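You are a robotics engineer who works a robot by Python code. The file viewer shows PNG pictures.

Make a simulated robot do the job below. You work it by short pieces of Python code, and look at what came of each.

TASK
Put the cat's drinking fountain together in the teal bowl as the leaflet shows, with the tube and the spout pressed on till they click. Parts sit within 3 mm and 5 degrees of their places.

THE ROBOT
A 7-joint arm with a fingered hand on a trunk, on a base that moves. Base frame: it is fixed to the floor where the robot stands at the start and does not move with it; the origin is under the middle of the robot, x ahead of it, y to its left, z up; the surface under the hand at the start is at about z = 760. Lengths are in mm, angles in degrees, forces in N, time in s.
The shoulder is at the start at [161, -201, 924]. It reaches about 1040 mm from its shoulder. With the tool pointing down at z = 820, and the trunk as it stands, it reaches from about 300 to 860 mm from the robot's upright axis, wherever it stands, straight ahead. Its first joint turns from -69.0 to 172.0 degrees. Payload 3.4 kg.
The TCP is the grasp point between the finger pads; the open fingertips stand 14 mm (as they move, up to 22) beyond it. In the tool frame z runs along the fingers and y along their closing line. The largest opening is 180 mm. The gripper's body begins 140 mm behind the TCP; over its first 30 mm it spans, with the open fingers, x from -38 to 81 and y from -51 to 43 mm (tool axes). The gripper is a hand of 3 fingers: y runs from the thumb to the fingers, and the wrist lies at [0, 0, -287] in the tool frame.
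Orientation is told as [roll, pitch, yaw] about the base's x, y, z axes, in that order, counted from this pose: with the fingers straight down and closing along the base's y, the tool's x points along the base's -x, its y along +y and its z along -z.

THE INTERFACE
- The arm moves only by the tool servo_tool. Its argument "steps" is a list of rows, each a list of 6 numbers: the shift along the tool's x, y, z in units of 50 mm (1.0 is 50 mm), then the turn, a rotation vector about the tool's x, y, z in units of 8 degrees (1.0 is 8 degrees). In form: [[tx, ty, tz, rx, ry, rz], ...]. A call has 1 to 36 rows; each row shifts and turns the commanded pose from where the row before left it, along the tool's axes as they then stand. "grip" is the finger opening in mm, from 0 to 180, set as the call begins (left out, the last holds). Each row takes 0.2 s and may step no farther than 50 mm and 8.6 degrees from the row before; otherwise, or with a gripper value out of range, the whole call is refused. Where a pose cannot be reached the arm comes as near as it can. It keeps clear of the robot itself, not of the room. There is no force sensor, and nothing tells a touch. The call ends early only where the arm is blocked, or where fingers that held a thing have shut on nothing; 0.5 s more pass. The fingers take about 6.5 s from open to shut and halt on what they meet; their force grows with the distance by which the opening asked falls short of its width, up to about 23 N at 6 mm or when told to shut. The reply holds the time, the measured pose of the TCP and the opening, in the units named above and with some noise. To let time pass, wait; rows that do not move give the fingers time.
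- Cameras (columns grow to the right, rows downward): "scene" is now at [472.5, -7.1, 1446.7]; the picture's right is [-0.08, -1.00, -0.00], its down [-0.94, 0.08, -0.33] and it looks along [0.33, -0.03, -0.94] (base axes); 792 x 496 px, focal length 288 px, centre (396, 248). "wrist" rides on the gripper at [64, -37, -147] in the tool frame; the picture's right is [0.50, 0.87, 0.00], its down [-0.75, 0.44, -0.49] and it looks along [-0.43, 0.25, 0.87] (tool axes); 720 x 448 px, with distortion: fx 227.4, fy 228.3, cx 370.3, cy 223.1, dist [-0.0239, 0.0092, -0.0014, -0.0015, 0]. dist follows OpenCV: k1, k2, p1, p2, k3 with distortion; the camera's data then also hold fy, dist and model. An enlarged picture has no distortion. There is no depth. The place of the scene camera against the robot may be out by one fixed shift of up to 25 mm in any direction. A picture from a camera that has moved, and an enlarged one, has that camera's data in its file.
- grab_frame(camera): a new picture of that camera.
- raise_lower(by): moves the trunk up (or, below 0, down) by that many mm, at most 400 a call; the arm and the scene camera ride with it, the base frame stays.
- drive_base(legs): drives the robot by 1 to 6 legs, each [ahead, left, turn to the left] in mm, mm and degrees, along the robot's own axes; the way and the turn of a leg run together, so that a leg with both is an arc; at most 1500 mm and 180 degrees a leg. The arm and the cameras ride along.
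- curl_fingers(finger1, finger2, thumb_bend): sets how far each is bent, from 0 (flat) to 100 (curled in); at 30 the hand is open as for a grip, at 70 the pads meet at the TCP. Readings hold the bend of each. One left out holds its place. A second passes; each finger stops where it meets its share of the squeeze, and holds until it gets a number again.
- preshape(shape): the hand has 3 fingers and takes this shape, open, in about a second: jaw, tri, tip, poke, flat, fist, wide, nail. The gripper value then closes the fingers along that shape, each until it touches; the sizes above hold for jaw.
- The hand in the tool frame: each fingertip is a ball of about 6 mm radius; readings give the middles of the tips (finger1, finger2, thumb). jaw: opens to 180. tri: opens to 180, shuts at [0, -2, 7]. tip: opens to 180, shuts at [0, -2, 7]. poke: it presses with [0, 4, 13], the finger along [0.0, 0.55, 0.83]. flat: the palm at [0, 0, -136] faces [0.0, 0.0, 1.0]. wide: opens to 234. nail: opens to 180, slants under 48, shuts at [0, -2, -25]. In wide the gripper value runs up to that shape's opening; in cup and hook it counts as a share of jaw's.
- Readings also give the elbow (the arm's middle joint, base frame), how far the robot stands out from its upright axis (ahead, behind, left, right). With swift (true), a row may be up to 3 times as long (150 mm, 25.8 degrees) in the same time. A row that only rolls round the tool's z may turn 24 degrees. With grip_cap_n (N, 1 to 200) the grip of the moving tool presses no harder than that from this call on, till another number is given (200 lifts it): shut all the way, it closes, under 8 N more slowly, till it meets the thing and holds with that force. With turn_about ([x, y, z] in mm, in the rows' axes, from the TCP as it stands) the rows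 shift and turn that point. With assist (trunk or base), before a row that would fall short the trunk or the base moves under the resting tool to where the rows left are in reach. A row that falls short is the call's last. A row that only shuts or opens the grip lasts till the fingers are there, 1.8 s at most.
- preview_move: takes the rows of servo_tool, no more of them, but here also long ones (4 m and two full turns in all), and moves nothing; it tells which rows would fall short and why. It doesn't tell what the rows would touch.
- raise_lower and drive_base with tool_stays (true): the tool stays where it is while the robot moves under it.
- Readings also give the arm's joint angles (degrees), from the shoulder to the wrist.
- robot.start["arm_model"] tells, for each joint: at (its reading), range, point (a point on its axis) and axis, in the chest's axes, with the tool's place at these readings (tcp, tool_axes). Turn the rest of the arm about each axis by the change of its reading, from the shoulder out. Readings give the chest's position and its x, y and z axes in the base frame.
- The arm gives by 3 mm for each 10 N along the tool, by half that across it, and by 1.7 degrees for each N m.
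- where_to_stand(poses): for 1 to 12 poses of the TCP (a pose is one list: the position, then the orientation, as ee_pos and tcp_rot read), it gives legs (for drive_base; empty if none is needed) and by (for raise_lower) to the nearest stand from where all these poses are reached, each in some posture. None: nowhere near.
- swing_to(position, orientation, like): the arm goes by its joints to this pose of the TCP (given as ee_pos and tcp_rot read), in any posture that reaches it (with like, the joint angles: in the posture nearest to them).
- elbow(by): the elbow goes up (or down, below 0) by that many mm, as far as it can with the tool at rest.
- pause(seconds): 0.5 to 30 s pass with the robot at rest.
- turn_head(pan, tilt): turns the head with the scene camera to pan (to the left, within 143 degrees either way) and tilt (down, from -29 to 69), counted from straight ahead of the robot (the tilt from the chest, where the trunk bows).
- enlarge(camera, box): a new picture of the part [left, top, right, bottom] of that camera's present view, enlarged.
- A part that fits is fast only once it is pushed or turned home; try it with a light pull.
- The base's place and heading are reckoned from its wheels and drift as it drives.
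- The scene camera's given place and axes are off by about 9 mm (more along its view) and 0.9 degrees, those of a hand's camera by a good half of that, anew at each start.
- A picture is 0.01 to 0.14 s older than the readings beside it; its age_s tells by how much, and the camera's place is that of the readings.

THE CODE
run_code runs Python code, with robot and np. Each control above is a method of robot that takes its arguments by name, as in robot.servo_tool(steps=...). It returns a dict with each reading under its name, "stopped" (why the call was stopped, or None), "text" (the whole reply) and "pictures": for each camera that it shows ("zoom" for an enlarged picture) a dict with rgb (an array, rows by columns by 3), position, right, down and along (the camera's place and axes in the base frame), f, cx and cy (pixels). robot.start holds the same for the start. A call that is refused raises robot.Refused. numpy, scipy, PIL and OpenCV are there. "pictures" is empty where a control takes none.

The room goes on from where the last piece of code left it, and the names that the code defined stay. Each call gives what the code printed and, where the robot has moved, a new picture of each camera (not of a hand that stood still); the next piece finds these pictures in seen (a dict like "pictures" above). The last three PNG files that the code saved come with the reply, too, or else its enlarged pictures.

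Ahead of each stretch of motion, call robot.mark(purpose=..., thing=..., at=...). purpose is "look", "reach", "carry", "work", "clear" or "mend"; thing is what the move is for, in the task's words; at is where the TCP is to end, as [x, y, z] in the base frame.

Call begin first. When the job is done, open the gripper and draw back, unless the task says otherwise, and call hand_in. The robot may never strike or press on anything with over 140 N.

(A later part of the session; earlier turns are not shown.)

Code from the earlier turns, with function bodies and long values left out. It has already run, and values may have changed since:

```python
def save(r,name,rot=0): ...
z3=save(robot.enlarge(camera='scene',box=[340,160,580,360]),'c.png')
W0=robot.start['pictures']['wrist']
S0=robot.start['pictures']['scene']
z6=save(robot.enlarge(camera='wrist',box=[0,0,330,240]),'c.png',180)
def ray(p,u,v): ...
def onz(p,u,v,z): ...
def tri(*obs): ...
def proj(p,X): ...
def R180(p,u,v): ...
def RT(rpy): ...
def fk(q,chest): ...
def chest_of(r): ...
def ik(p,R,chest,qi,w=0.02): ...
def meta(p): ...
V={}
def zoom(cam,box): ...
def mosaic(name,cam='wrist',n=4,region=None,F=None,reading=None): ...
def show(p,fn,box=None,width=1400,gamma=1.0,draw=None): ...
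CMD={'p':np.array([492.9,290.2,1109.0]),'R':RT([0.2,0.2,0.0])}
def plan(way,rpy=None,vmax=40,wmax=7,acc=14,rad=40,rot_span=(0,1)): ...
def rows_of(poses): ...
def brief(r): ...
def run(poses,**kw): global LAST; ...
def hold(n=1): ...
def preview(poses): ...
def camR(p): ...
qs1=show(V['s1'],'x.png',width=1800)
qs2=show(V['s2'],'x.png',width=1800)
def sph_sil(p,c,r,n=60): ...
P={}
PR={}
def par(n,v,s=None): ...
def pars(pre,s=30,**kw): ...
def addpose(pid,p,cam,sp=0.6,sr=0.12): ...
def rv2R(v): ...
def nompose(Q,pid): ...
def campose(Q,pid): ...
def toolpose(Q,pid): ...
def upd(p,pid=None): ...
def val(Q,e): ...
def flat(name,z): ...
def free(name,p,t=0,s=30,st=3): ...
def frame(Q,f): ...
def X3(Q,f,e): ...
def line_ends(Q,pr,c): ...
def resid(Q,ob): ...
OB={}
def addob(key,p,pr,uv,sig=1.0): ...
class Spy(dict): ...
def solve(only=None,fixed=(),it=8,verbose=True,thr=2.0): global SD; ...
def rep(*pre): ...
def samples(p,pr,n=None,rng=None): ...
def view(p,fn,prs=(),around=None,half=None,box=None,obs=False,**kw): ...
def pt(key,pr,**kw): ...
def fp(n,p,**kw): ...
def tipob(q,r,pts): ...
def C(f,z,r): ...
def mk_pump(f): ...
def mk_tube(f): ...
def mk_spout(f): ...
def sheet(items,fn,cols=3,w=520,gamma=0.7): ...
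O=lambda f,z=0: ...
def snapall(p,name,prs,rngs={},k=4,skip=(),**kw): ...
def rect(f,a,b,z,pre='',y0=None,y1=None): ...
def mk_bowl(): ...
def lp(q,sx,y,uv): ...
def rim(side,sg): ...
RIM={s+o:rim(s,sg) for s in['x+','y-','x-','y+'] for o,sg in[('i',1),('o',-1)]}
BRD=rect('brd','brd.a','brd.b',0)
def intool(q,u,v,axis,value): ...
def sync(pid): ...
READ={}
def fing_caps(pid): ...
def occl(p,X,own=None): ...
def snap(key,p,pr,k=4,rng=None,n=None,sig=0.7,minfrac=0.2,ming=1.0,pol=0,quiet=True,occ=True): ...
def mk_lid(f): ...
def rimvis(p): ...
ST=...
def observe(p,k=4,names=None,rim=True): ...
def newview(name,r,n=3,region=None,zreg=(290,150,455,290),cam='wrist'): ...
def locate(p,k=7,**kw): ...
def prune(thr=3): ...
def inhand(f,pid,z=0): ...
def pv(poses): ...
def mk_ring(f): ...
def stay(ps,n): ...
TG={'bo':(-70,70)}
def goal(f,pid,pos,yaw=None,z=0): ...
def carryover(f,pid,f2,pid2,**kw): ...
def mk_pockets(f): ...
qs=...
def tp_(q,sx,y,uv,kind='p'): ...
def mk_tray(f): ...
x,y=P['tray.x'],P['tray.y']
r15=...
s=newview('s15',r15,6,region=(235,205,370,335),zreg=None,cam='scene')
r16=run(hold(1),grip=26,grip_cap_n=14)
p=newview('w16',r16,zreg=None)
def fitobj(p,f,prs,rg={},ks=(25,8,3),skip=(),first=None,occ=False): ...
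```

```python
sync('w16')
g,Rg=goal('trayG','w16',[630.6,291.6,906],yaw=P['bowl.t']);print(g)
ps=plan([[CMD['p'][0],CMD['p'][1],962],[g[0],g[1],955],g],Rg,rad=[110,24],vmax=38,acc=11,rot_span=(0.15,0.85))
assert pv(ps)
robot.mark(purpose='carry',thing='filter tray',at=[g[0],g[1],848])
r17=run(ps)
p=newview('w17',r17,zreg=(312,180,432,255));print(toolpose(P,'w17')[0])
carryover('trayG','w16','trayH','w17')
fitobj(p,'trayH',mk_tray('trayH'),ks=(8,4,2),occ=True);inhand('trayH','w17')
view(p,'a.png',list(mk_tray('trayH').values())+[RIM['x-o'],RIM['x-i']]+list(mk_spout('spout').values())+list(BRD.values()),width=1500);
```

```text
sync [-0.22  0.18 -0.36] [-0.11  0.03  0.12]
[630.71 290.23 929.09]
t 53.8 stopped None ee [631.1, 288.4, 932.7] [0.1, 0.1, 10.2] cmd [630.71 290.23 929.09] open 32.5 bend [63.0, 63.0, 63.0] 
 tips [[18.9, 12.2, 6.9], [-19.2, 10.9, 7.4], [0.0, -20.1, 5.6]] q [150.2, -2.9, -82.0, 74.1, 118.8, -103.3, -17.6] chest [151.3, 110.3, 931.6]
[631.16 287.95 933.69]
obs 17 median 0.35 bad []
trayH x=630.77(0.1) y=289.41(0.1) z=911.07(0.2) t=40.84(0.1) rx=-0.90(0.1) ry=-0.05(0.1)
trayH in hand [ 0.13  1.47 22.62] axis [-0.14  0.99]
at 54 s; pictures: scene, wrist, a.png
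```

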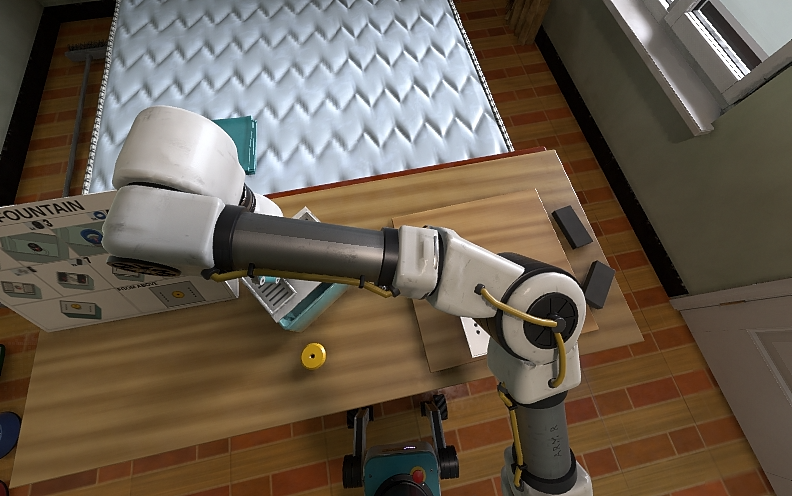

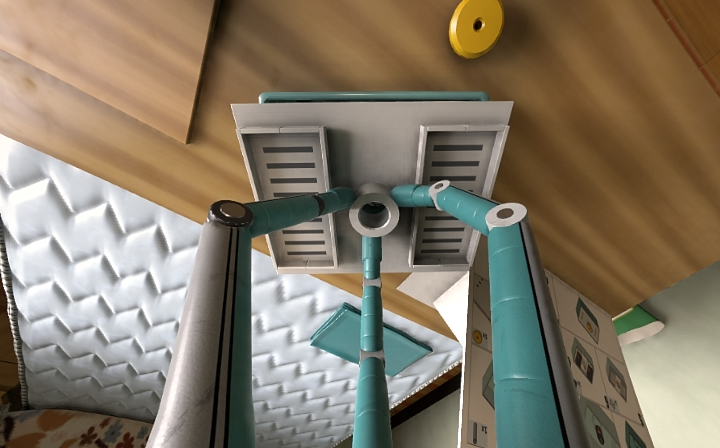

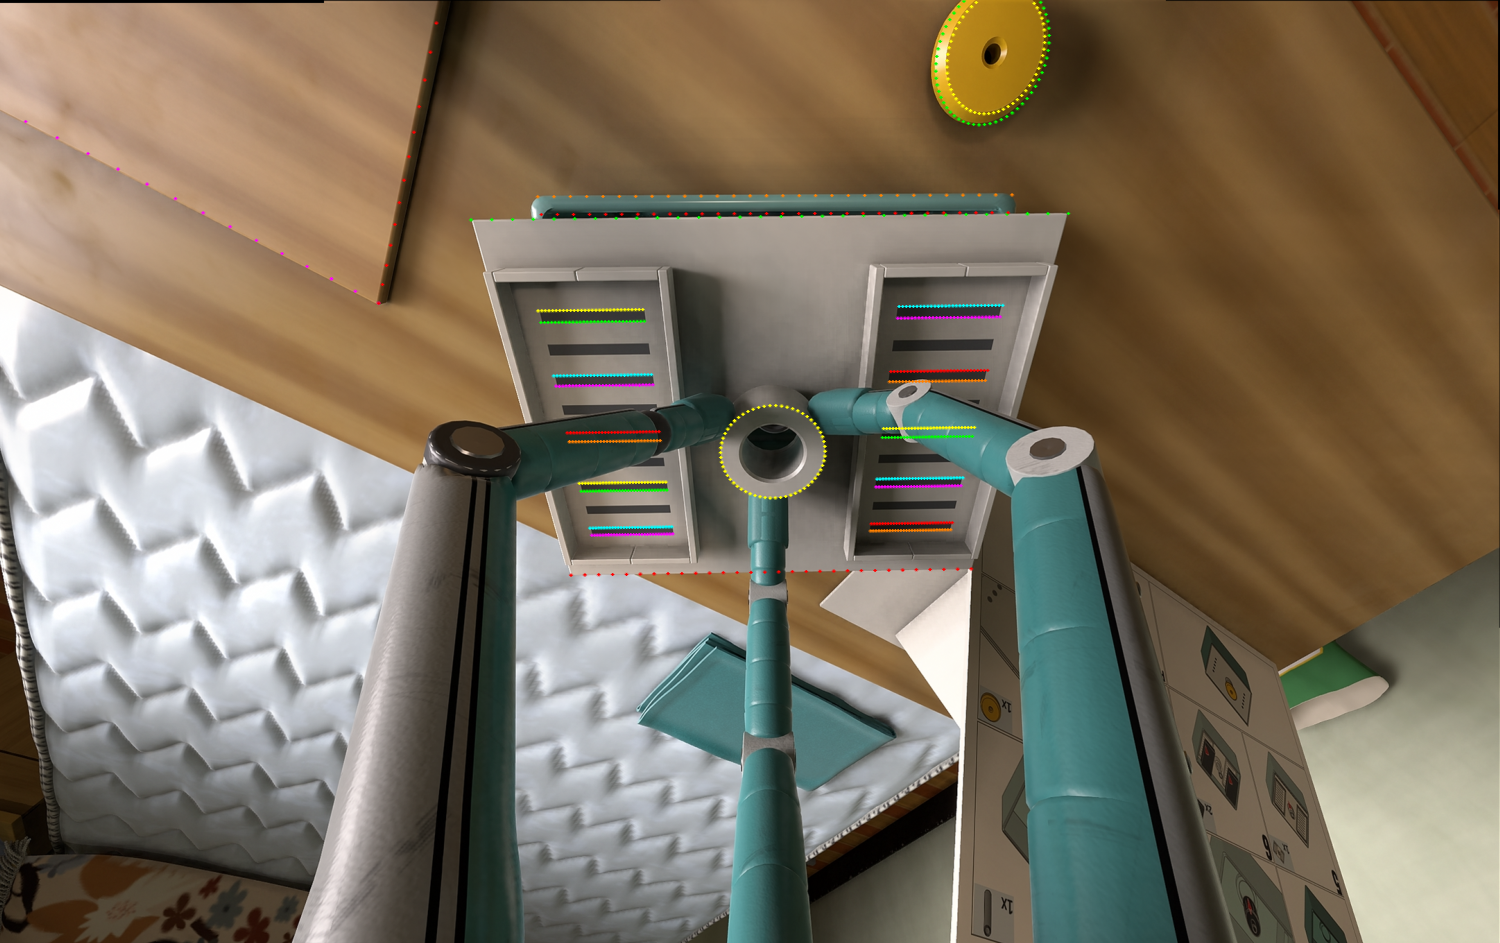

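```python
def locate_rim(p,ks=(7,3),names=('spout',),ends=True):
    for k in ks:
        upd(p);observe(p,k,names=names,rim=False);snap('rim.x-o',p,RIM['x-o'],k=k,occ=False)
        if ends:
            snap('rim.y-o',p,RIM['y-o'],k=k,rng=(.975,.995),n=12,occ=False);snap('rim.y+o',p,RIM['y+o'],k=k,rng=(.005,.025),n=12,occ=False)
        solve(only=[p['pid']+'.'])
    rep(p['pid']);print([k[1] for k in OB if k[0]==p['pid'] and k[1].startswith('rim')])
locate_rim(p)
fitobj(p,'trayH',mk_tray('trayH'),ks=(8,4,2),occ=True);print(toolpose(P,'w17')[0])
PR['tubeS.z']=(800.3,0.3)
fitobj(V['s15'],'tubeS',mk_tube('tubeS'),TG,ks=(4,2));print(O('tubeS',94))
sheet([(V['w17z'],[mk_tube('tubeS')['to'],mk_tube('tubeS')['ti'],C('trayH','T.hh','T.ro'),C('trayH',1,10)],O('trayH',10),22),(p,'obs',X3(P,'bowl',(-77,0,100)),90)],'a.png',cols=2,w=850);
```

```text
obs 22 median 0.61 bad [(('w17', 'rim.y+o'), 2.9)]
obs 22 median 0.61 bad [(('w17', 'rim.y+o'), 3.1)]
w17 0=-0.25(0.2) 1=-0.38(0.2) 2=-0.43(0.1) 3=0.23(0.1) 4=-0.04(0.0) 5=-0.01(0.0)
['rim.x-o', 'rim.y-o', 'rim.y+o']
obs 17 median 0.35 bad []
trayH x=630.66(0.1) y=289.71(0.1) z=910.89(0.2) t=40.83(0.1) rx=-0.67(0.1) ry=-0.09(0.1)
[631.02 288.16 933.5 ]
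obs 5 median 0.37 bad []
tubeS x=631.26(0.2) y=292.79(0.2) z=800.31(0.3) t=0.00(30.0) rx=0.02(0.1) ry=0.02(0.1)
[631.29 292.76 894.31]
at 54 s; pictures: a.png
```

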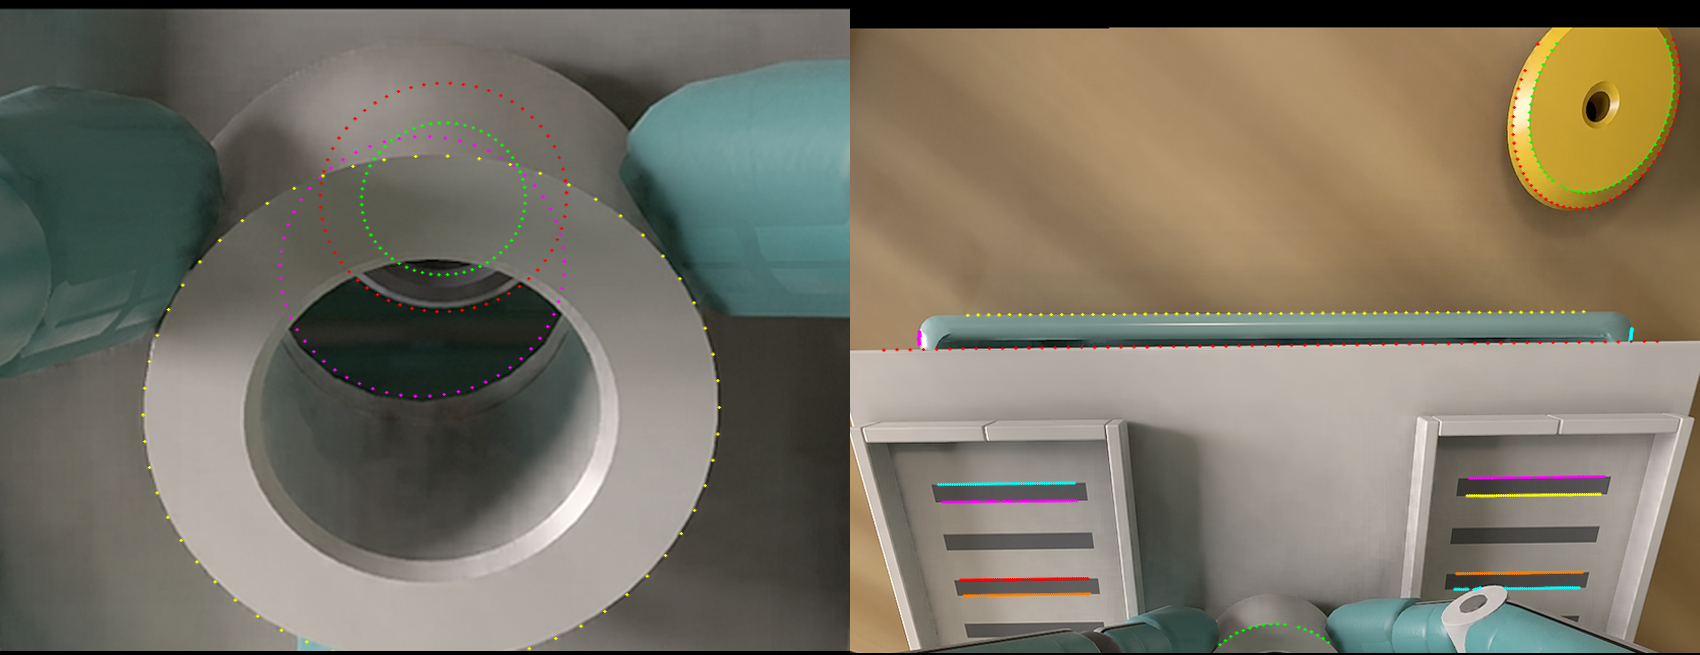

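```python
prune();sync('w17')
g,Rg=goal('trayH','w17',[631.5,292.3,867],yaw=P['bowl.t']);print(g)
r18=run(plan([[g[0],g[1],g[2]+35],g],Rg,vmax=8,acc=4,rad=5,rot_span=(0,.4)))
p=newview('w18',r18,zreg=(312,195,432,270));locate_rim(p,ends=False)
carryover('trayH','w17','trayI','w18')
fitobj(p,'trayI',mk_tray('trayI'),ks=(8,4,2),occ=True,skip=['ho']);inhand('trayI','w18');print(toolpose(P,'w18')[0])
view(p,'a.png',list(mk_tray('trayI').values())+[RIM['x-o'],RIM['y-o'],RIM['y+o'],mk_tube('tubeS')['to']],around=O('trayI'),half=105,width=1400);
```

```text
sync [ 0.31 -2.07  4.41] [ 0.28  0.06 -0.  ]
[631.89 290.48 889.59]
t 55.8 stopped None ee [632.9, 292.2, 887.4] [0.7, -0.1, 9.7] cmd [631.89 290.48 889.59] open 32.5 bend [63.0, 63.0, 63.0] 
 tips [[18.9, 12.2, 6.9], [-19.8, 12.0, 7.0], [0.6, -18.7, 6.7]] q [147.0, -1.2, -84.3, 80.0, 117.0, -98.5, -14.9] chest [151.3, 110.2, 931.7]
obs 3 median 0.26 bad []
obs 3 median 0.31 bad []
w18 0=0.44(0.4) 1=-0.50(0.4) 2=-0.11(0.5) 3=-0.05(0.1) 4=-0.10(0.1) 5=0.00(0.1)
['rim.x-o']
obs 16 median 0.36 bad []
trayI x=630.74(19.5) y=294.27(22.7) z=864.88(0.4) t=40.66(0.1) rx=-0.60(0.2) ry=0.07(0.2)
trayI in hand [ 0.12  1.48 22.29] axis [-0.3  1.2]
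[631.1  292.59 887.15]
at 56 s; pictures: scene, wrist, a.png
```

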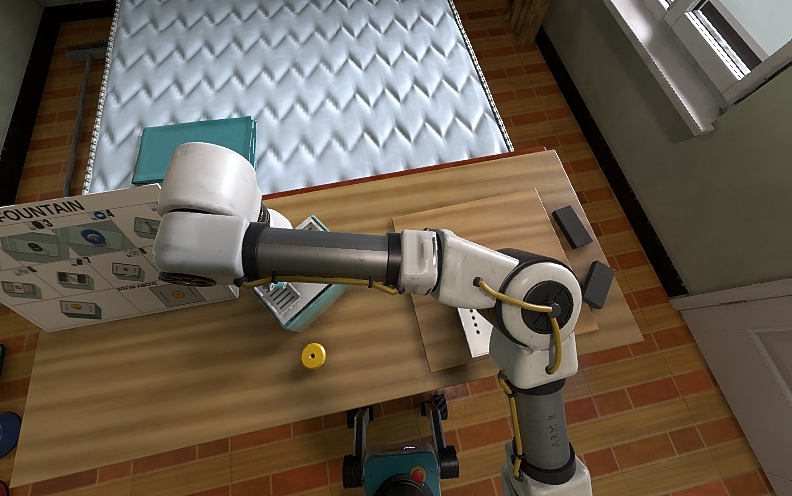

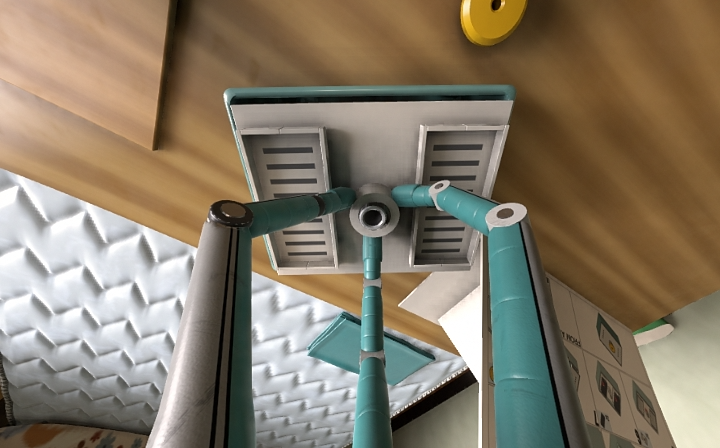

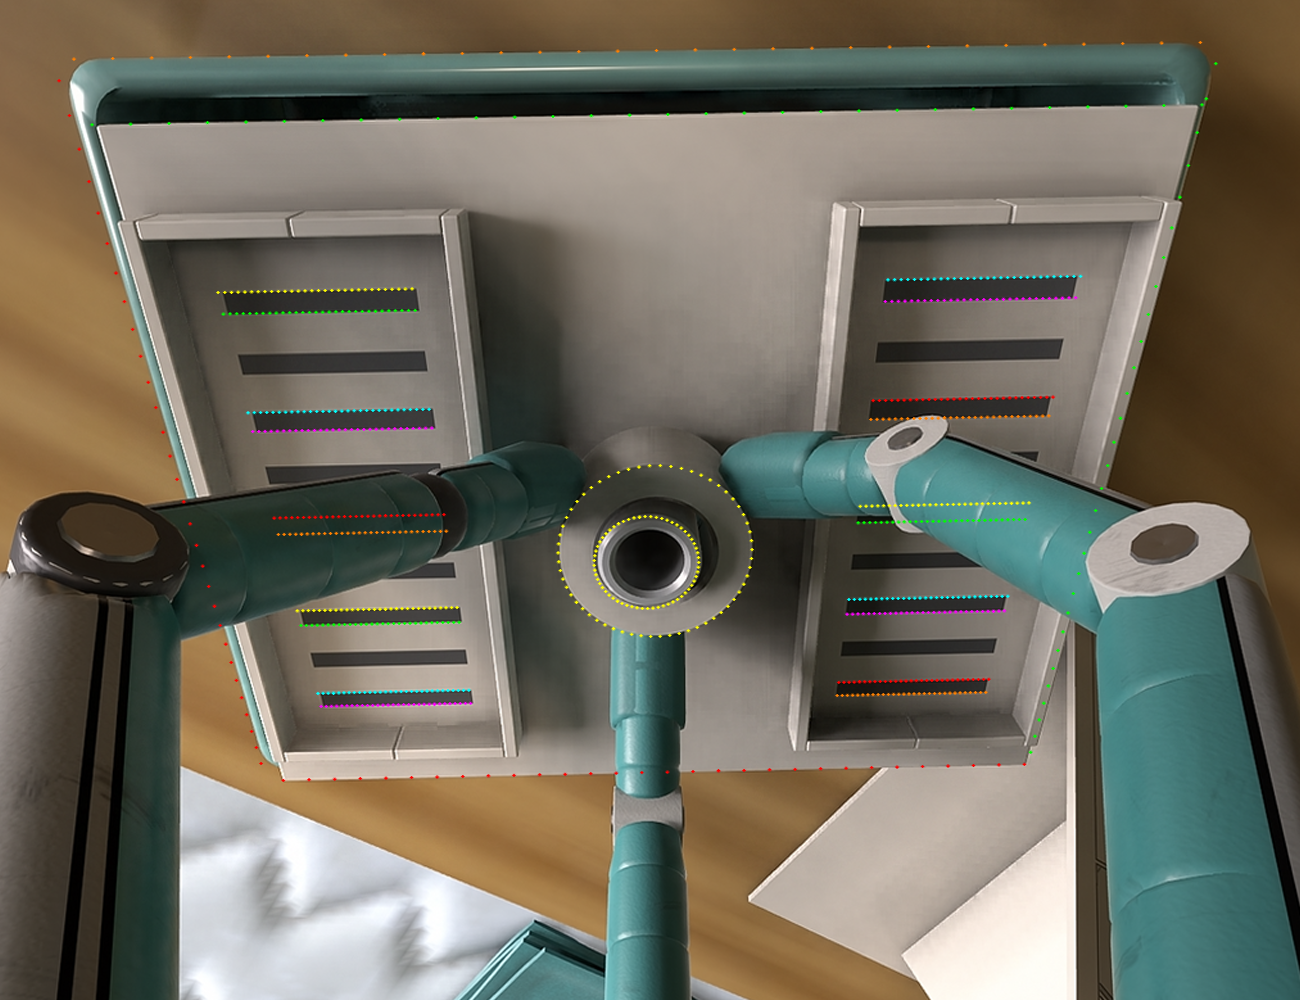

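```python
sync('w18')
g,Rg=goal('trayI','w18',[631.3,292.3,823.8],yaw=P['bowl.t']);print(g)
r19=run(plan([[g[0],g[1],g[2]+38],g],Rg,vmax=7,acc=3,rad=2,rot_span=(0,.4)))
p=newview('w19',r19,zreg=None)
def locate_rim2(p,ks=(7,3),names=('spout',),sides=('x-o','y-o','y+o','x+o')):
    for k in ks:
        upd(p);observe(p,k,names=names,rim=False)
        for s in sides: snap('rim.'+s,p,RIM[s],k=k)
        solve(only=[p['pid']+'.'])
    rep(p['pid'])
locate_rim2(p)
def mk_tray2(f):
    d=mk_tray(f);d.pop('ho');d.pop('ox+')
    for s in['','-']:
        for i in(-4,-3,-2,2,3,4):
            for e in['T.sy0','T.sy1']: d[f'e{s}_{i}_{e}']=('l',f,(f'T.sx {i}*T.sdx -1',s+e,'T.sz'),(f'T.sx {i}*T.sdx 1',s+e,'T.sz'))
    return d
snapall(V['w15'],'tray',mk_tray2('tray'),k=4);snapall(V['w16'],'trayG',mk_tray2('trayG'),k=4);solve(only=['T.sy']);rep('T')
carryover('trayI','w18','trayS','w19')
fitobj(p,'trayS',mk_tray2('trayS'),ks=(8,4,2),occ=True);inhand('trayS','w19');print(toolpose(P,'w19')[0]);rep('bowl')
view(p,'a.png',list(mk_tray('trayS').values())+[RIM['x-o'],RIM['y-o'],RIM['y+o'],mk_tube('tubeS')['to']],around=O('trayS',10),half=115,width=1200);
```

```text
sync [-0.79  2.11 -2.44] [-0.37 -0.06 -0.21]
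[631.62 290.38 846.05]
t 57.9 stopped None ee [631.8, 288.9, 848.6] [1.3, -0.1, 9.8] cmd [631.62 290.38 846.05] open 32.5 bend [63.0, 63.0, 63.0] 
 tips [[18.9, 12.2, 6.9], [-18.0, 12.1, 6.6], [0.6, -18.7, 6.7]] q [143.4, 0.6, -86.6, 85.1, 114.5, -94.2, -13.3] chest [148.7, 110.4, 934.3]
obs 6 median 0.44 bad []
obs 6 median 0.31 bad []
w19 0=-1.01(0.2) 1=0.10(0.3) 2=-0.69(0.1) 3=0.05(0.1) 4=-0.02(0.0) 5=-0.11(0.0)
obs 198 median 0.26 bad []
T a=71.80 b=91.62 h=3.85 hh=24.07 ro=18.02 ri=10.64 px=57.91 py0=32.31 py1=87.79 ph=12.85 pw=2.50 sy0=42.47(0.0) sy1=77.38(0.0) sdx=11.22 pxi=55.40 py0i=34.91 py1i=85.26 sw=1.89 sz=4.47 sx=1.92
obs 36 median 0.04 bad [(('w19', 'trayS.ox-'), 2.1)]
trayS x=631.61(0.0) y=292.28(0.0) z=825.91(0.1) t=41.23(0.0) rx=0.08(0.1) ry=0.02(0.1)
trayS in hand [ 0.2   2.09 22.37] axis [-0.27  1.28]
[632.15 289.71 848.22]
bowl x=631.08 y=292.09 t=40.52
at 58 s; pictures: scene, wrist, a.png
```

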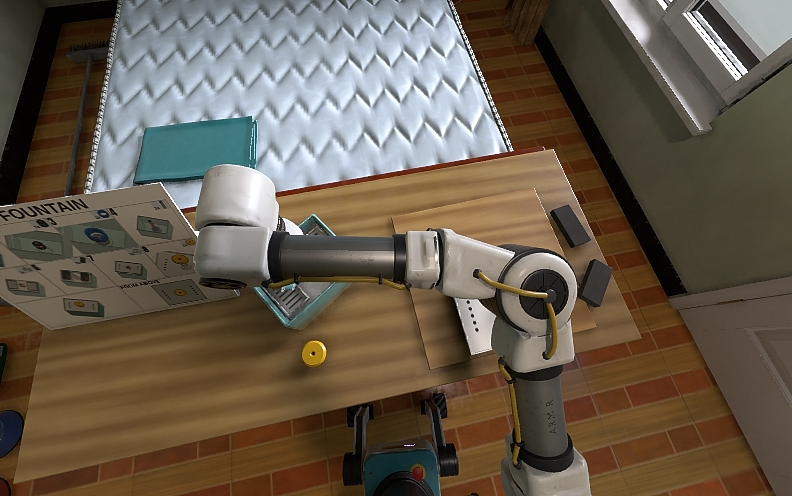

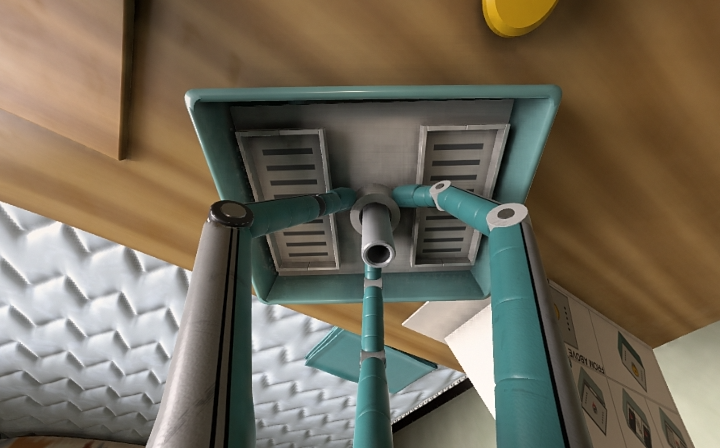

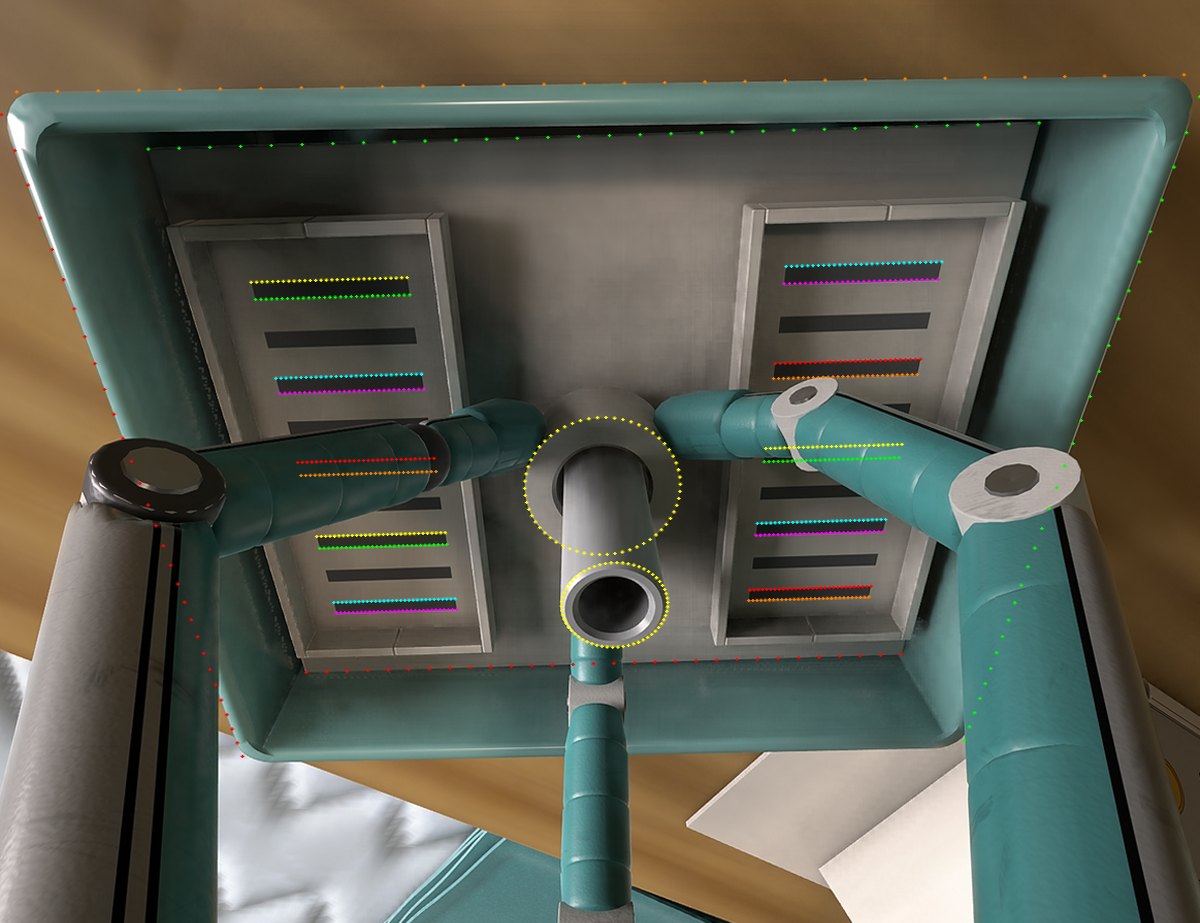

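```python
s=newview('s19',r19,6,region=(470,180,650,350),zreg=None,cam='scene');locate(s,names=['lid'],rim=False)
pars('Pa',a=54,b=24,h=18)
pars('pad1',x=716,y=-362,t=10);flat('pad1','tab.z');pars('pad2',x=567,y=-378,t=-35);flat('pad2','tab.z')
def pc(f,sx,sy,top,**kw):
    for v,uv in kw.items(): addob(f'{f}{sx}{sy}{top}_',{'s1':qs1,'s2':qs2}[v],('p',f,(sx.strip('+')+'Pa.a',sy.strip('+')+'Pa.b','Pa.h' if top else 0)),uv,3)
pc('pad1','+','-',1,s1=(1464,228));pc('pad1','-','-',1,s1=(1558,378));pc('pad1','-','+',1,s1=(1492,402));pc('pad1','+','+',1,s1=(1397,249));pc('pad1','+','+',0,s1=(1385,264));pc('pad1','-','+',0,s1=(1477,412))
pc('pad2','+','+',1,s1=(1576,458));pc('pad2','+','-',1,s1=(1651,499));pc('pad2','-','-',1,s1=(1598,657));pc('pad2','-','+',1,s1=(1519,612));pc('pad2','+','+',0,s1=(1555,465));pc('pad2','-','+',0,s1=(1497,614));pc('pad2','-','-',0,s1=(1570,661))
solve(only=['pad','Pa.']);rep('Pa','pad1','pad2')
def mk_pad(f):
    d=rect(f,'Pa.a','Pa.b','Pa.h','t');d.update(rect(f,'Pa.a','Pa.b',0,'b'))
    for sx in'+-':
        for sy in'+-': d['v'+sx+sy]=('l',f,(sx.strip('+')+'Pa.a',sy.strip('+')+'Pa.b',0),(sx.strip('+')+'Pa.a',sy.strip('+')+'Pa.b','Pa.h'))
    return d
qs=sheet([(V['w15'],mk_pad('pad1'),O('pad1',10),75),(V['s19'],mk_pad('pad1'),O('pad1',10),65),(V['s19'],mk_pad('pad2'),O('pad2',10),65),(V['w2'],mk_pad('pad1'),O('pad1',10),65)],'a.png',cols=2,w=800,gamma=0.6)
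```

```text
obs 6 median 0.43 bad []
s19 0=0.14(0.6) 1=0.33(0.5) 2=0.37(0.5) 3=0.02(0.0) 4=-0.08(0.0) 5=-0.26(0.1)
obs 13 median 0.42 bad []
Pa a=53.16(0.6) b=22.87(0.6) h=18.29(1.6)
pad1 x=716.24(0.9) y=-370.73(1.2) t=16.02(0.8)
pad2 x=564.64(0.7) y=-390.16(1.0) t=-35.54(0.7)
at 58 s; pictures: a.png
```

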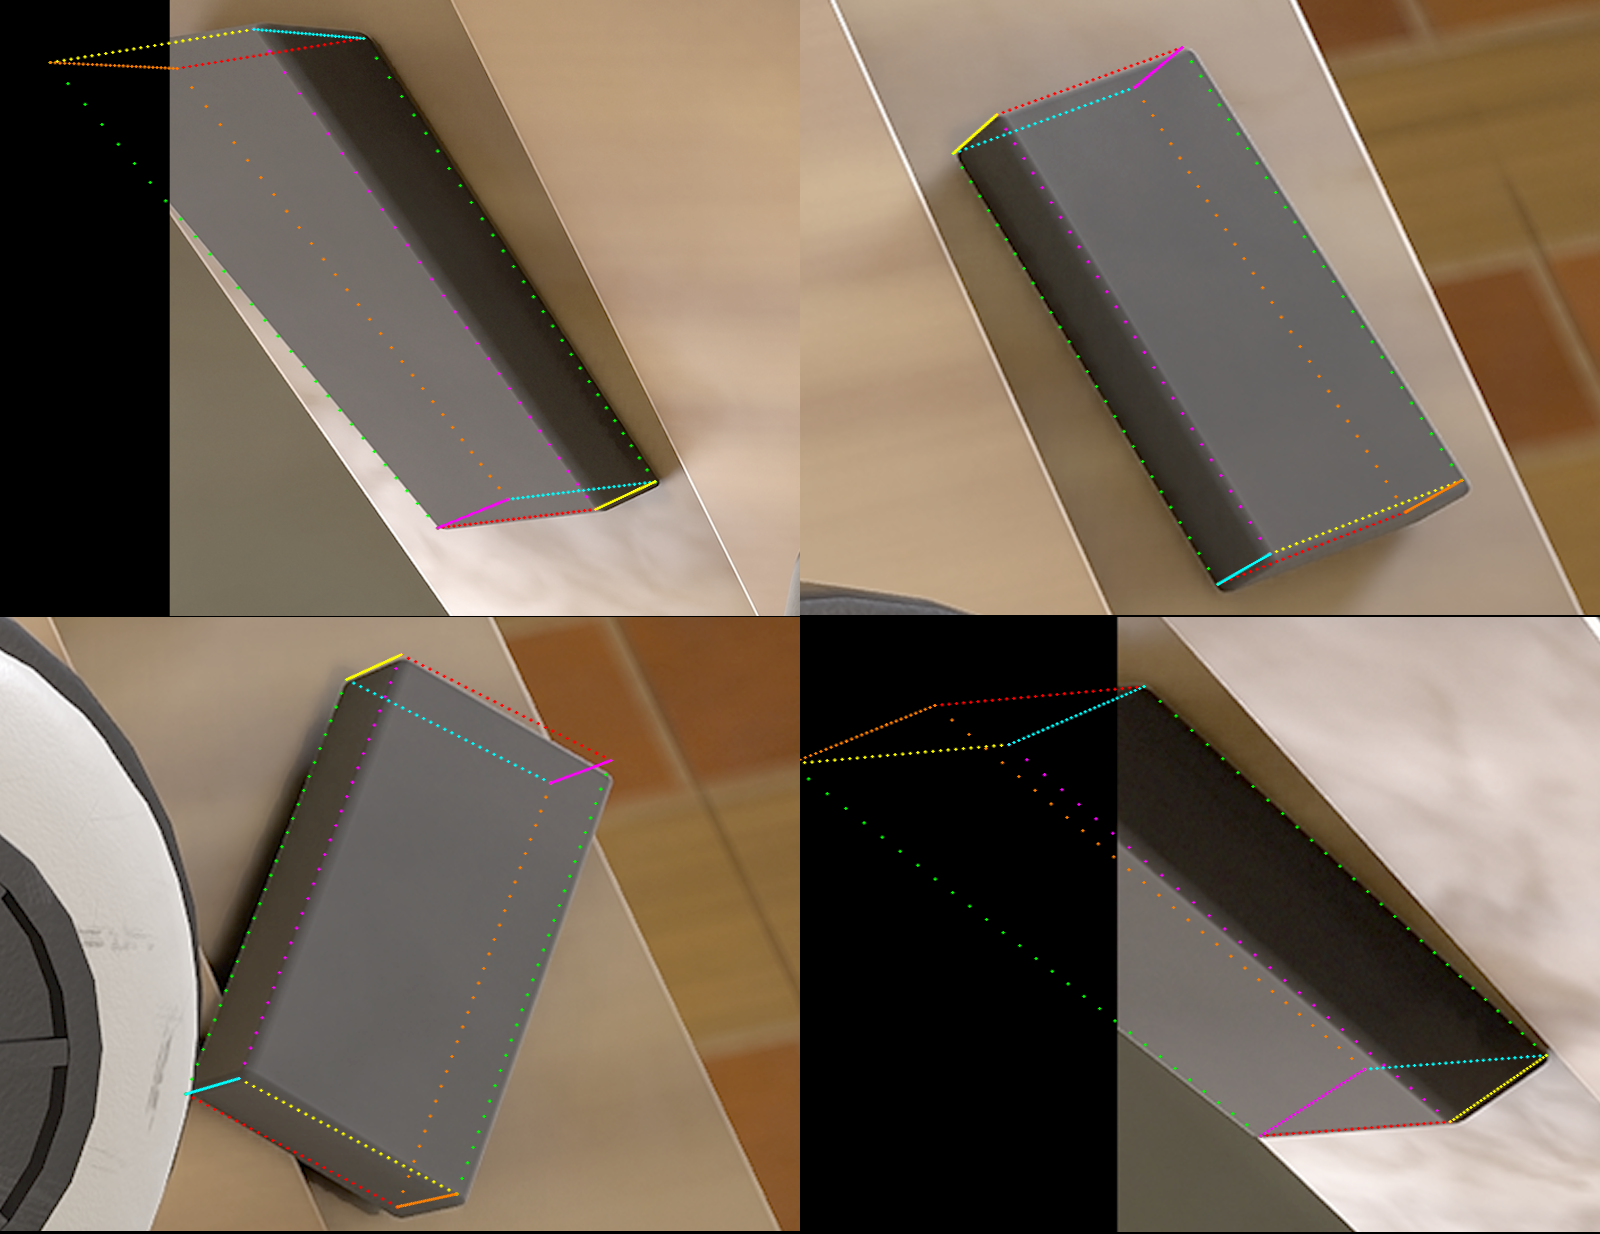

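```python
for k in list(OB):
    if k[1].startswith('pad'): OB.pop(k)
par('Pa.r',1.5,0.4);P['Pa.a']=54;P['Pa.b']=24;P['Pa.h']=20
def pad_edges(f):
    X={1:'Pa.a -Pa.r',-1:'-Pa.a Pa.r'};Y={1:'Pa.b -Pa.r',-1:'-Pa.b Pa.r'};Z={1:'Pa.h -Pa.r',-1:'Pa.r'};E=[X,Y,Z];out=[]
    for ax in range(3):
        o=[i for i in range(3) if i!=ax]
        for s1 in(1,-1):
            for s2 in(1,-1):
                a=[0]*3;a[o[0]]=E[o[0]][s1];a[o[1]]=E[o[1]][s2];b=list(a);a[ax]=E[ax][-1];b[ax]=E[ax][1]
                out.append((f'{ax}{s1}{s2}',tuple(a),tuple(b),(o[0],s1),(o[1],s2)))
    return out
def pad_sil(p,f):
    upd(p);o,R=frame(P,f);c=R.T@(p['position']-o)-[0,0,P['Pa.h']/2];hs=[P['Pa.a'],P['Pa.b'],P['Pa.h']/2];d={};cen=proj(p,O(f,P['Pa.h']/2))[0]
    for n,a,b,f1,f2 in pad_edges(f):
        v=[sg*c[ax]>hs[ax] for ax,sg in(f1,f2)]
        if v[0]!=v[1]:
            best=[]
            for sg in(1,-1):
                pr=('cyl',f,a,b,'Pa.r',sg);uv=proj(p,np.array(line_ends(P,pr,p['position'])));t=uv[1]-uv[0];w=cen-uv[0];best.append((abs(t[0]*w[1]-t[1]*w[0])/np.linalg.norm(t),pr))
            d[n]=max(best,key=lambda x:x[0])[1]
    return d
free('pad2',[563,-390,763],t=-36,st=6)
for k in(8,4,2):
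    for v in['w15','w16','w2','w9','s1','s2','s19']: snapall(V[v],'pad1',pad_sil(V[v],'pad1'),k=k)
    for v in['s1','s19']: snapall(V[v],'pad2',pad_sil(V[v],'pad2'),k=k)
    solve(only=['pad','Pa.'])
addpose('w0',W0,'wrist',1.5,0.2);z6.update(pid='w0');z6['cx']-=.5;z6['cy']-=.5;READ['w0']=robot.start;locate(z6,names=['lid'],rim=False)
addpose('s0',S0,'scene',1.5,0.2);z3.update(pid='s0');z3['cx']-=.5;z3['cy']-=.5
for k in (7,2):
    for zz in(z3,z6):
        upd(zz);snapall(zz,'tray',mk_tray('tray'),k=min(k,3));snapall(zz,'pad1',pad_sil(zz,'pad1'),k=k);observe(zz,k,names=['lid'],rim=False)
    solve(only=['s0.','w0.'])
for k in(5,2):
    for zz in(z3,z6,V['s1'],V['s19']): snapall(zz,'pad2',pad_sil(zz,'pad2'),k=k)
    solve(only=['pad','Pa.','s0.','w0.','s1.','s2.','s19.','w16.'])
rep('Pa','pad1','pad2','s0','w0')
qs=sheet([(v,pad_sil(v,f),O(f,10),70) for v,f in[(V['w15'],'pad1'),(V['s19'],'pad1'),(V['s19'],'pad2'),(V['s1'],'pad2'),(z3,'pad2'),(z6,'pad2')]],'a.png',cols=3,w=580,gamma=0.6)
```

```text
obs 46 median 0.67 bad [(('w16', 'pad1.01-1'), 3.5), (('w2', 'pad1.0-11'), 3.2), (('s19', 'pad1.01-1'), 3.7), (('s19', 'pad1.0-11'), 3.2), (('s19', 'pad1.111'), 5.0), (('s19', 'pad1.1-1-1'), 5.6), (('s19', 'pad1.211'), 5.6), (('s19', 'pad1.2-1-1'), 6.2), (('s1', 'pad2.01-1'), 3.6), (('s1', 'pad2.0-11'), 2.3), (('s1', 'pad2.211'), 4.1), (('s1', 'pad2.2-1-1'), 2.1), (('s19', 'pad2.2-1-1'), 3.1)]
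obs 47 median 0.68 bad [(('w16', 'pad1.01-1'), 3.5), (('w16', 'pad1.0-11'), 2.1), (('w2', 'pad1.0-11'), 4.7), (('s19', 'pad1.01-1'), 3.4), (('s19', 'pad1.0-11'), 3.4), (('s19', 'pad1.111'), 4.9), (('s19', 'pad1.1-1-1'), 5.6), (('s19', 'pad1.211'), 5.5), (('s19', 'pad1.2-1-1'), 6.0), (('s1', 'pad2.01-1'), 3.6), (('s1', 'pad2.0-11'), 2.6), (('s1', 'pad2.211'), 4.1), (('s1', 'pad2.2-1-1'), 3.2)]
obs 44 median 0.56 bad [(('w16', 'pad1.01-1'), 3.5), (('s19', 'pad1.01-1'), 3.5), (('s19', 'pad1.0-11'), 3.7), (('s19', 'pad1.2-1-1'), 2.2), (('s1', 'pad2.01-1'), 3.6), (('s1', 'pad2.0-11'), 2.5), (('s1', 'pad2.211'), 3.9), (('s1', 'pad2.2-1-1'), 3.3)]
obs 16 median 0.35 bad []
w0 0=-0.04(1.1) 1=-0.31(0.8) 2=-0.72(1.0) 3=0.04(0.1) 4=0.04(0.1) 5=-0.02(0.1)
obs 76 median 0.33 bad [(('s0', 'lid.oy-'), 3.7), (('s0', 'lid.ho'), 4.4), (('w0', 'tray.s-_4_'), 3.6), (('w0', 'lid.ox+'), 3.1), (('w0', 'lid.oy-'), 4.7)]
obs 76 median 0.26 bad []
obs 319 median 0.25 bad [(('s19', 'lid.dot-3'), 3.4), (('s19', 'pad1.1-1-1'), 3.6), (('s19', 'pad1.2-1-1'), 6.7)]
obs 319 median 0.27 bad [(('s19', 'lid.dot-3'), 3.5), (('s19', 'pad1.1-1-1'), 3.6), (('s19', 'pad1.2-1-1'), 6.8)]
Pa a=54.30(0.1) b=24.23(0.1) h=18.41(0.2) r=1.49(0.3)
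pad1 x=716.03(0.1) y=-370.00(0.1) t=15.89(0.1)
pad2 x=563.40(0.3) y=-384.81(0.9) t=-37.11(0.2) z=765.36(1.2) rx=4.83(0.6) ry=1.18(0.5)
s0 0=-0.07(1.1) 1=-0.07(0.9) 2=0.12(0.7) 3=-0.01(0.1) 4=-0.00(0.1) 5=-0.00(0.0)
w0 0=0.35(0.7) 1=-0.45(0.6) 2=-0.53(0.8) 3=0.06(0.1) 4=0.08(0.1) 5=-0.03(0.0)
at 58 s; pictures: a.png
```

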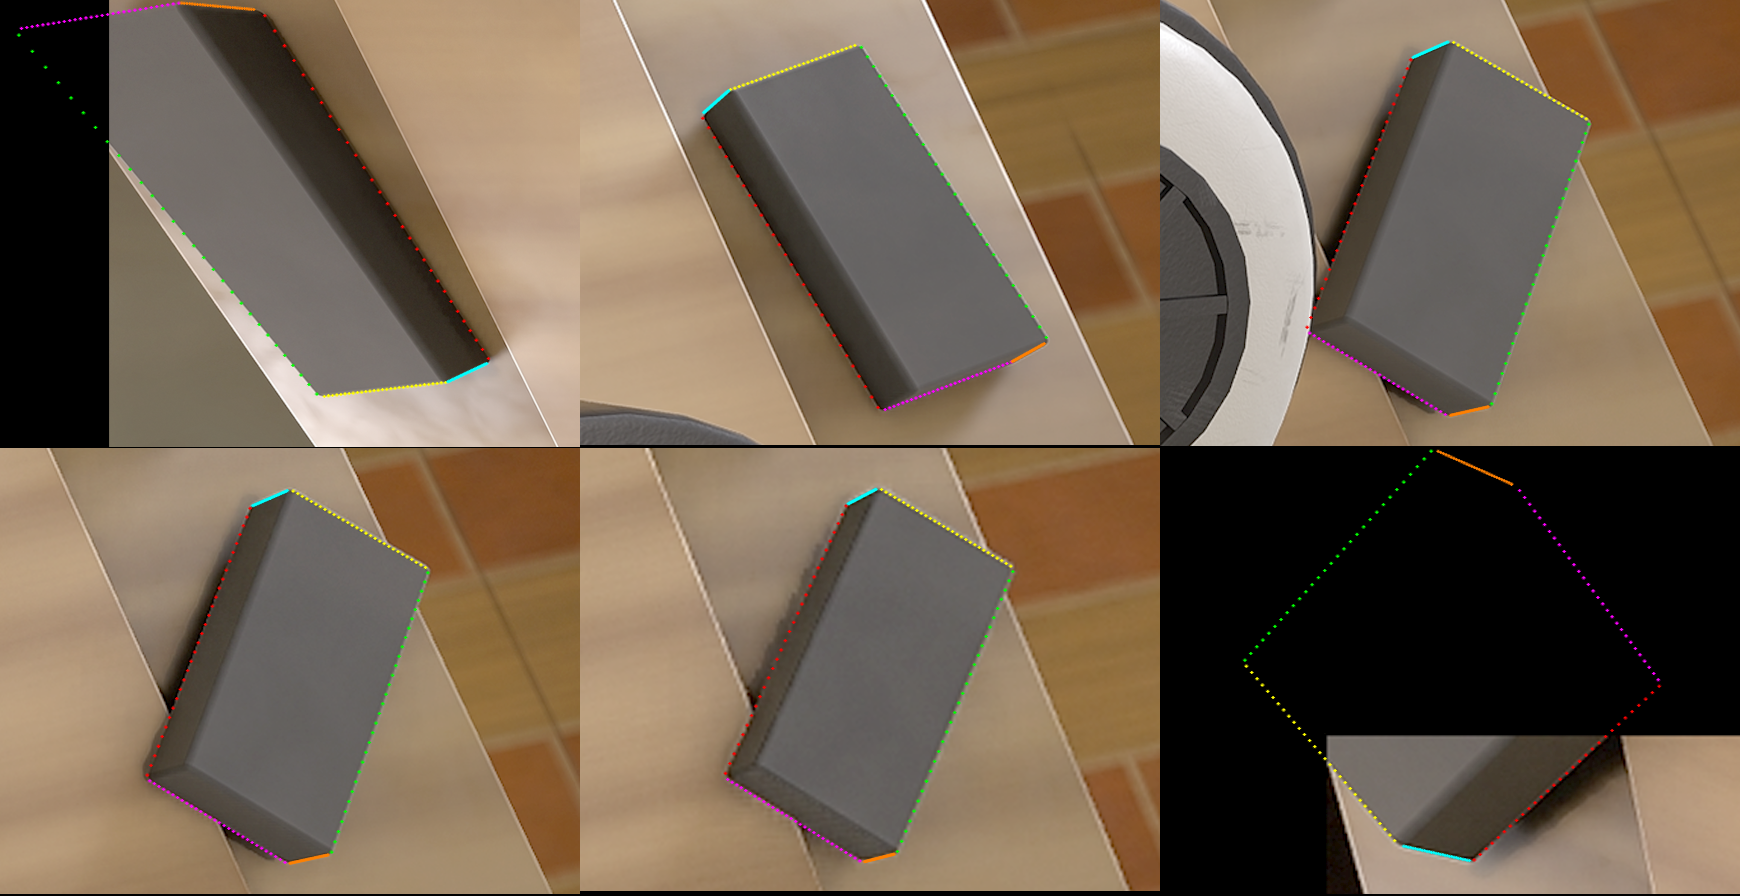

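```python
prune()
def pad_grasp(f,side,h=12,off=35.3,tilt=0):
    """side=-1: idle finger toward the pad's -y"""
    o,R=frame(P,f);Rl=rv2R([tilt*side,0,0])@RT([0,0,side*90-30])
    mid=np.array([.866*off,-.5*off,7])
    return o+R@(np.array([0,0,h])-Rl@mid),R@Rl
g1,Rg1=pad_grasp('pad1',-1);print(g1)
top=[CMD['p'][0],CMD['p'][1],945]
ps=plan([top,g1+[0,0,110],g1+[0,0,35]],Rg1,rad=[35,60],vmax=42,wmax=8,rot_span=(.12,.95))
assert pv(ps+[(g1,Rg1)]);print(len(ps))
robot.mark(purpose='clear',thing='filter tray',at=top)
run(hold(1),grip=45)
robot.mark(purpose='reach',thing='first filter pad',at=list(g1))
r20=run(ps,grip=150)
p=newview('w20',r20,zreg=None);print(toolpose(P,'w20')[0])
view(p,'a.png',list(pad_sil(p,'pad1').values())+list(pad_sil(p,'pad2').values())+list(BRD.values()),width=1400,gamma=0.8);
```

```text
[ 725.7  -403.94  779.11]
23
t 59.6 stopped None ee [632.8, 289.5, 846.5] [1.2, -0.2, 9.7] cmd [631.62 290.38 846.05] open 44.1 bend [61.0, 60.0, 60.0] 
 tips [[23.8, 13.4, 6.5], [-25.3, 14.8, 6.9], [-0.8, -27.7, 7.0]] q [143.4, 0.5, -86.6, 85.0, 114.5, -94.2, -13.3] chest [148.7, 110.7, 934.2]
t 64.8 stopped None ee [728.5, -406.7, 811.6] [-0.1, 0.1, -104.0] cmd [ 725.7  -403.94  814.11] open 150.0 bend [37.0, 37.0, 37.0] 
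 tips [[70.9, 41.7, 6.2], [-70.9, 40.7, 7.1], [-0.7, -82.0, 7.4]] q [147.5, 58.7, -106.1, 75.6, 101.9, -102.1, 30.0] chest [151.0, 106.2, 932.8]
[ 729.06 -404.96  812.27]
at 65 s; pictures: scene, wrist, a.png
```

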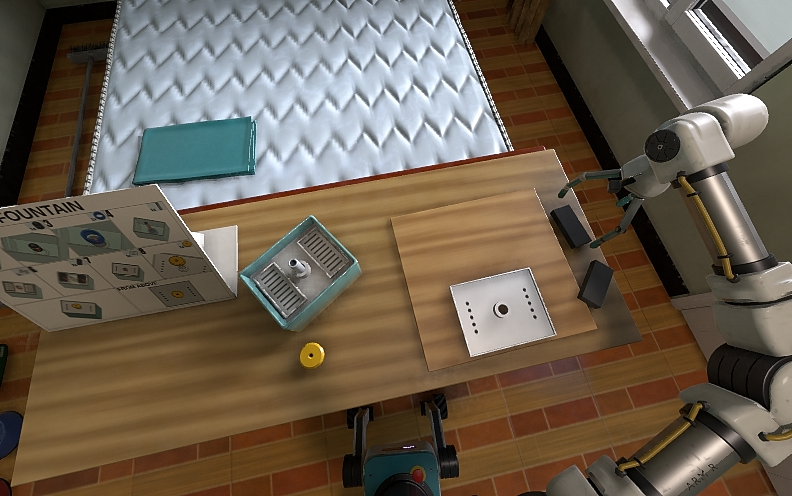

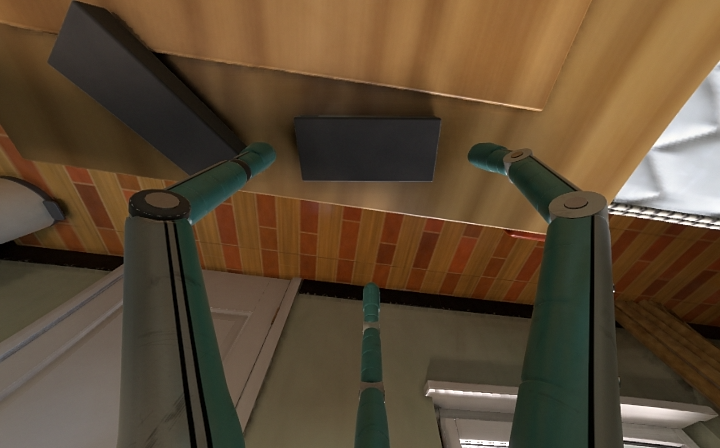

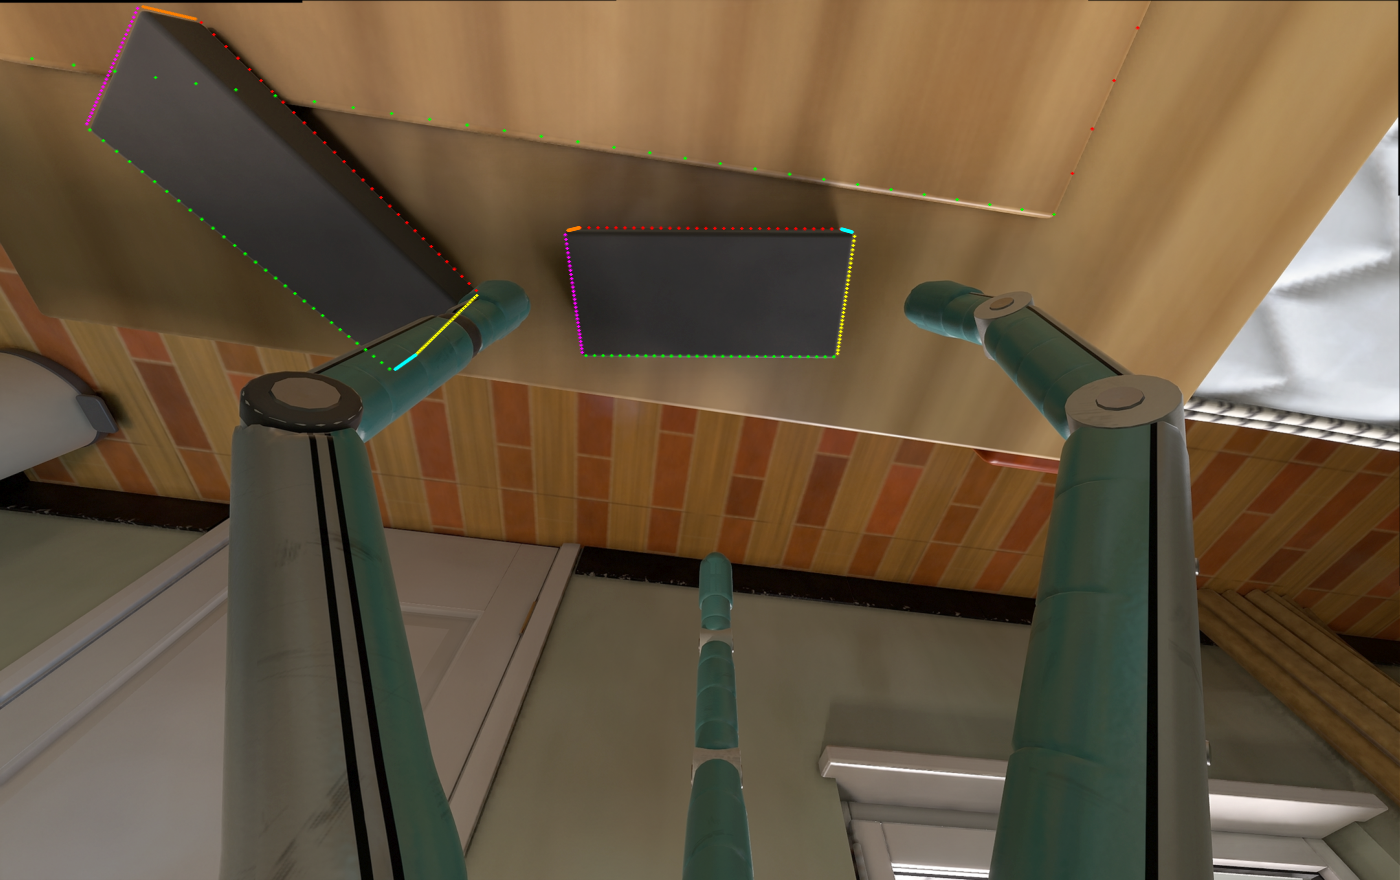

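```python
for k in(5,2):
    snapall(p,'pad1',pad_sil(p,'pad1'),k=k);snapall(p,'pad2',pad_sil(p,'pad2'),k=k)
    solve(only=['pad','Pa.','w20.'])
rep('Pa','pad1','pad2','w20')
s=newview('s20',r20,6,region=(235,205,370,335),zreg=None,cam='scene');locate(s,names=[])
free('trayF',O('trayS'),t=P['trayS.t'],st=0.1);PR['trayF.z']=(825.9,0.2)
fitobj(s,'trayF',mk_tray2('trayF'),ks=(3,2),occ=True)
sync('w20')
g1,Rg1=pad_grasp('pad1',-1);print(g1)
run(plan([g1+[0,0,18],g1],Rg1,vmax=10,acc=5,rad=6),grip=144)
r21=run(hold(1),grip=114,grip_cap_n=12)
p=newview('w21',r21,zreg=(250,110,495,205));print(toolpose(P,'w21')[0])
view(V['w21z'],'a.png',list(pad_sil(p,'pad1').values()),width=1400,gamma=0.6);
```

```text
obs 72 median 0.28 bad [(('w20', 'pad1.2-11'), 3.6)]
obs 73 median 0.3 bad []
Pa a=54.31(0.0) b=24.14(0.1) h=18.44(0.2) r=1.38(0.3)
pad1 x=716.01(0.1) y=-370.00(0.1) t=15.90(0.1)
pad2 x=563.53(0.1) y=-385.20(0.2) t=-36.99(0.2) z=764.74(0.3) rx=5.00(0.3) ry=1.02(0.2)
w20 0=0.34(0.3) 1=0.35(0.3) 2=0.37(0.3) 3=-0.01(0.1) 4=0.02(0.1) 5=0.02(0.1)
obs 4 median 0.36 bad []
s20 0=0.02(0.5) 1=0.11(0.5) 2=-0.23(0.5) 3=-0.00(0.1) 4=0.01(0.1) 5=0.01(0.1)
obs 44 median 0.16 bad []
trayF x=632.83(0.1) y=291.25(0.1) z=825.94(0.2) t=40.48(0.0) rx=-0.01(0.1) ry=-0.00(0.1)
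sync [ 3.68 -0.68 -1.47] [0.29 0.2  0.17]
[ 725.68 -403.94  779.11]
t 66.4 stopped None ee [725.0, -405.0, 779.4] [0.2, 0.2, -104.0] cmd [ 725.68 -403.94  779.11] open 143.0 bend [38.0, 38.0, 38.0] 
 tips [[68.4, 38.7, 7.0], [-68.4, 39.1, 7.2], [-0.2, -78.1, 6.7]] q [146.6, 61.2, -108.2, 80.1, 101.4, -98.2, 31.5] chest [151.0, 106.2, 932.5]
t 67.9 stopped None ee [725.2, -404.9, 779.3] [0.2, 0.2, -104.0] cmd [ 725.68 -403.94  779.11] open 111.4 bend [43.0, 50.0, 44.0] 
 tips [[58.5, 36.1, 7.6], [-44.5, 26.2, 6.9], [0.1, -66.2, 6.5]] q [146.6, 61.2, -108.2, 80.1, 101.4, -98.2, 31.5] chest [151.1, 106.2, 932.5]
[ 723.44 -403.38  779.59]
at 68 s; pictures: scene, wrist, a.png
```

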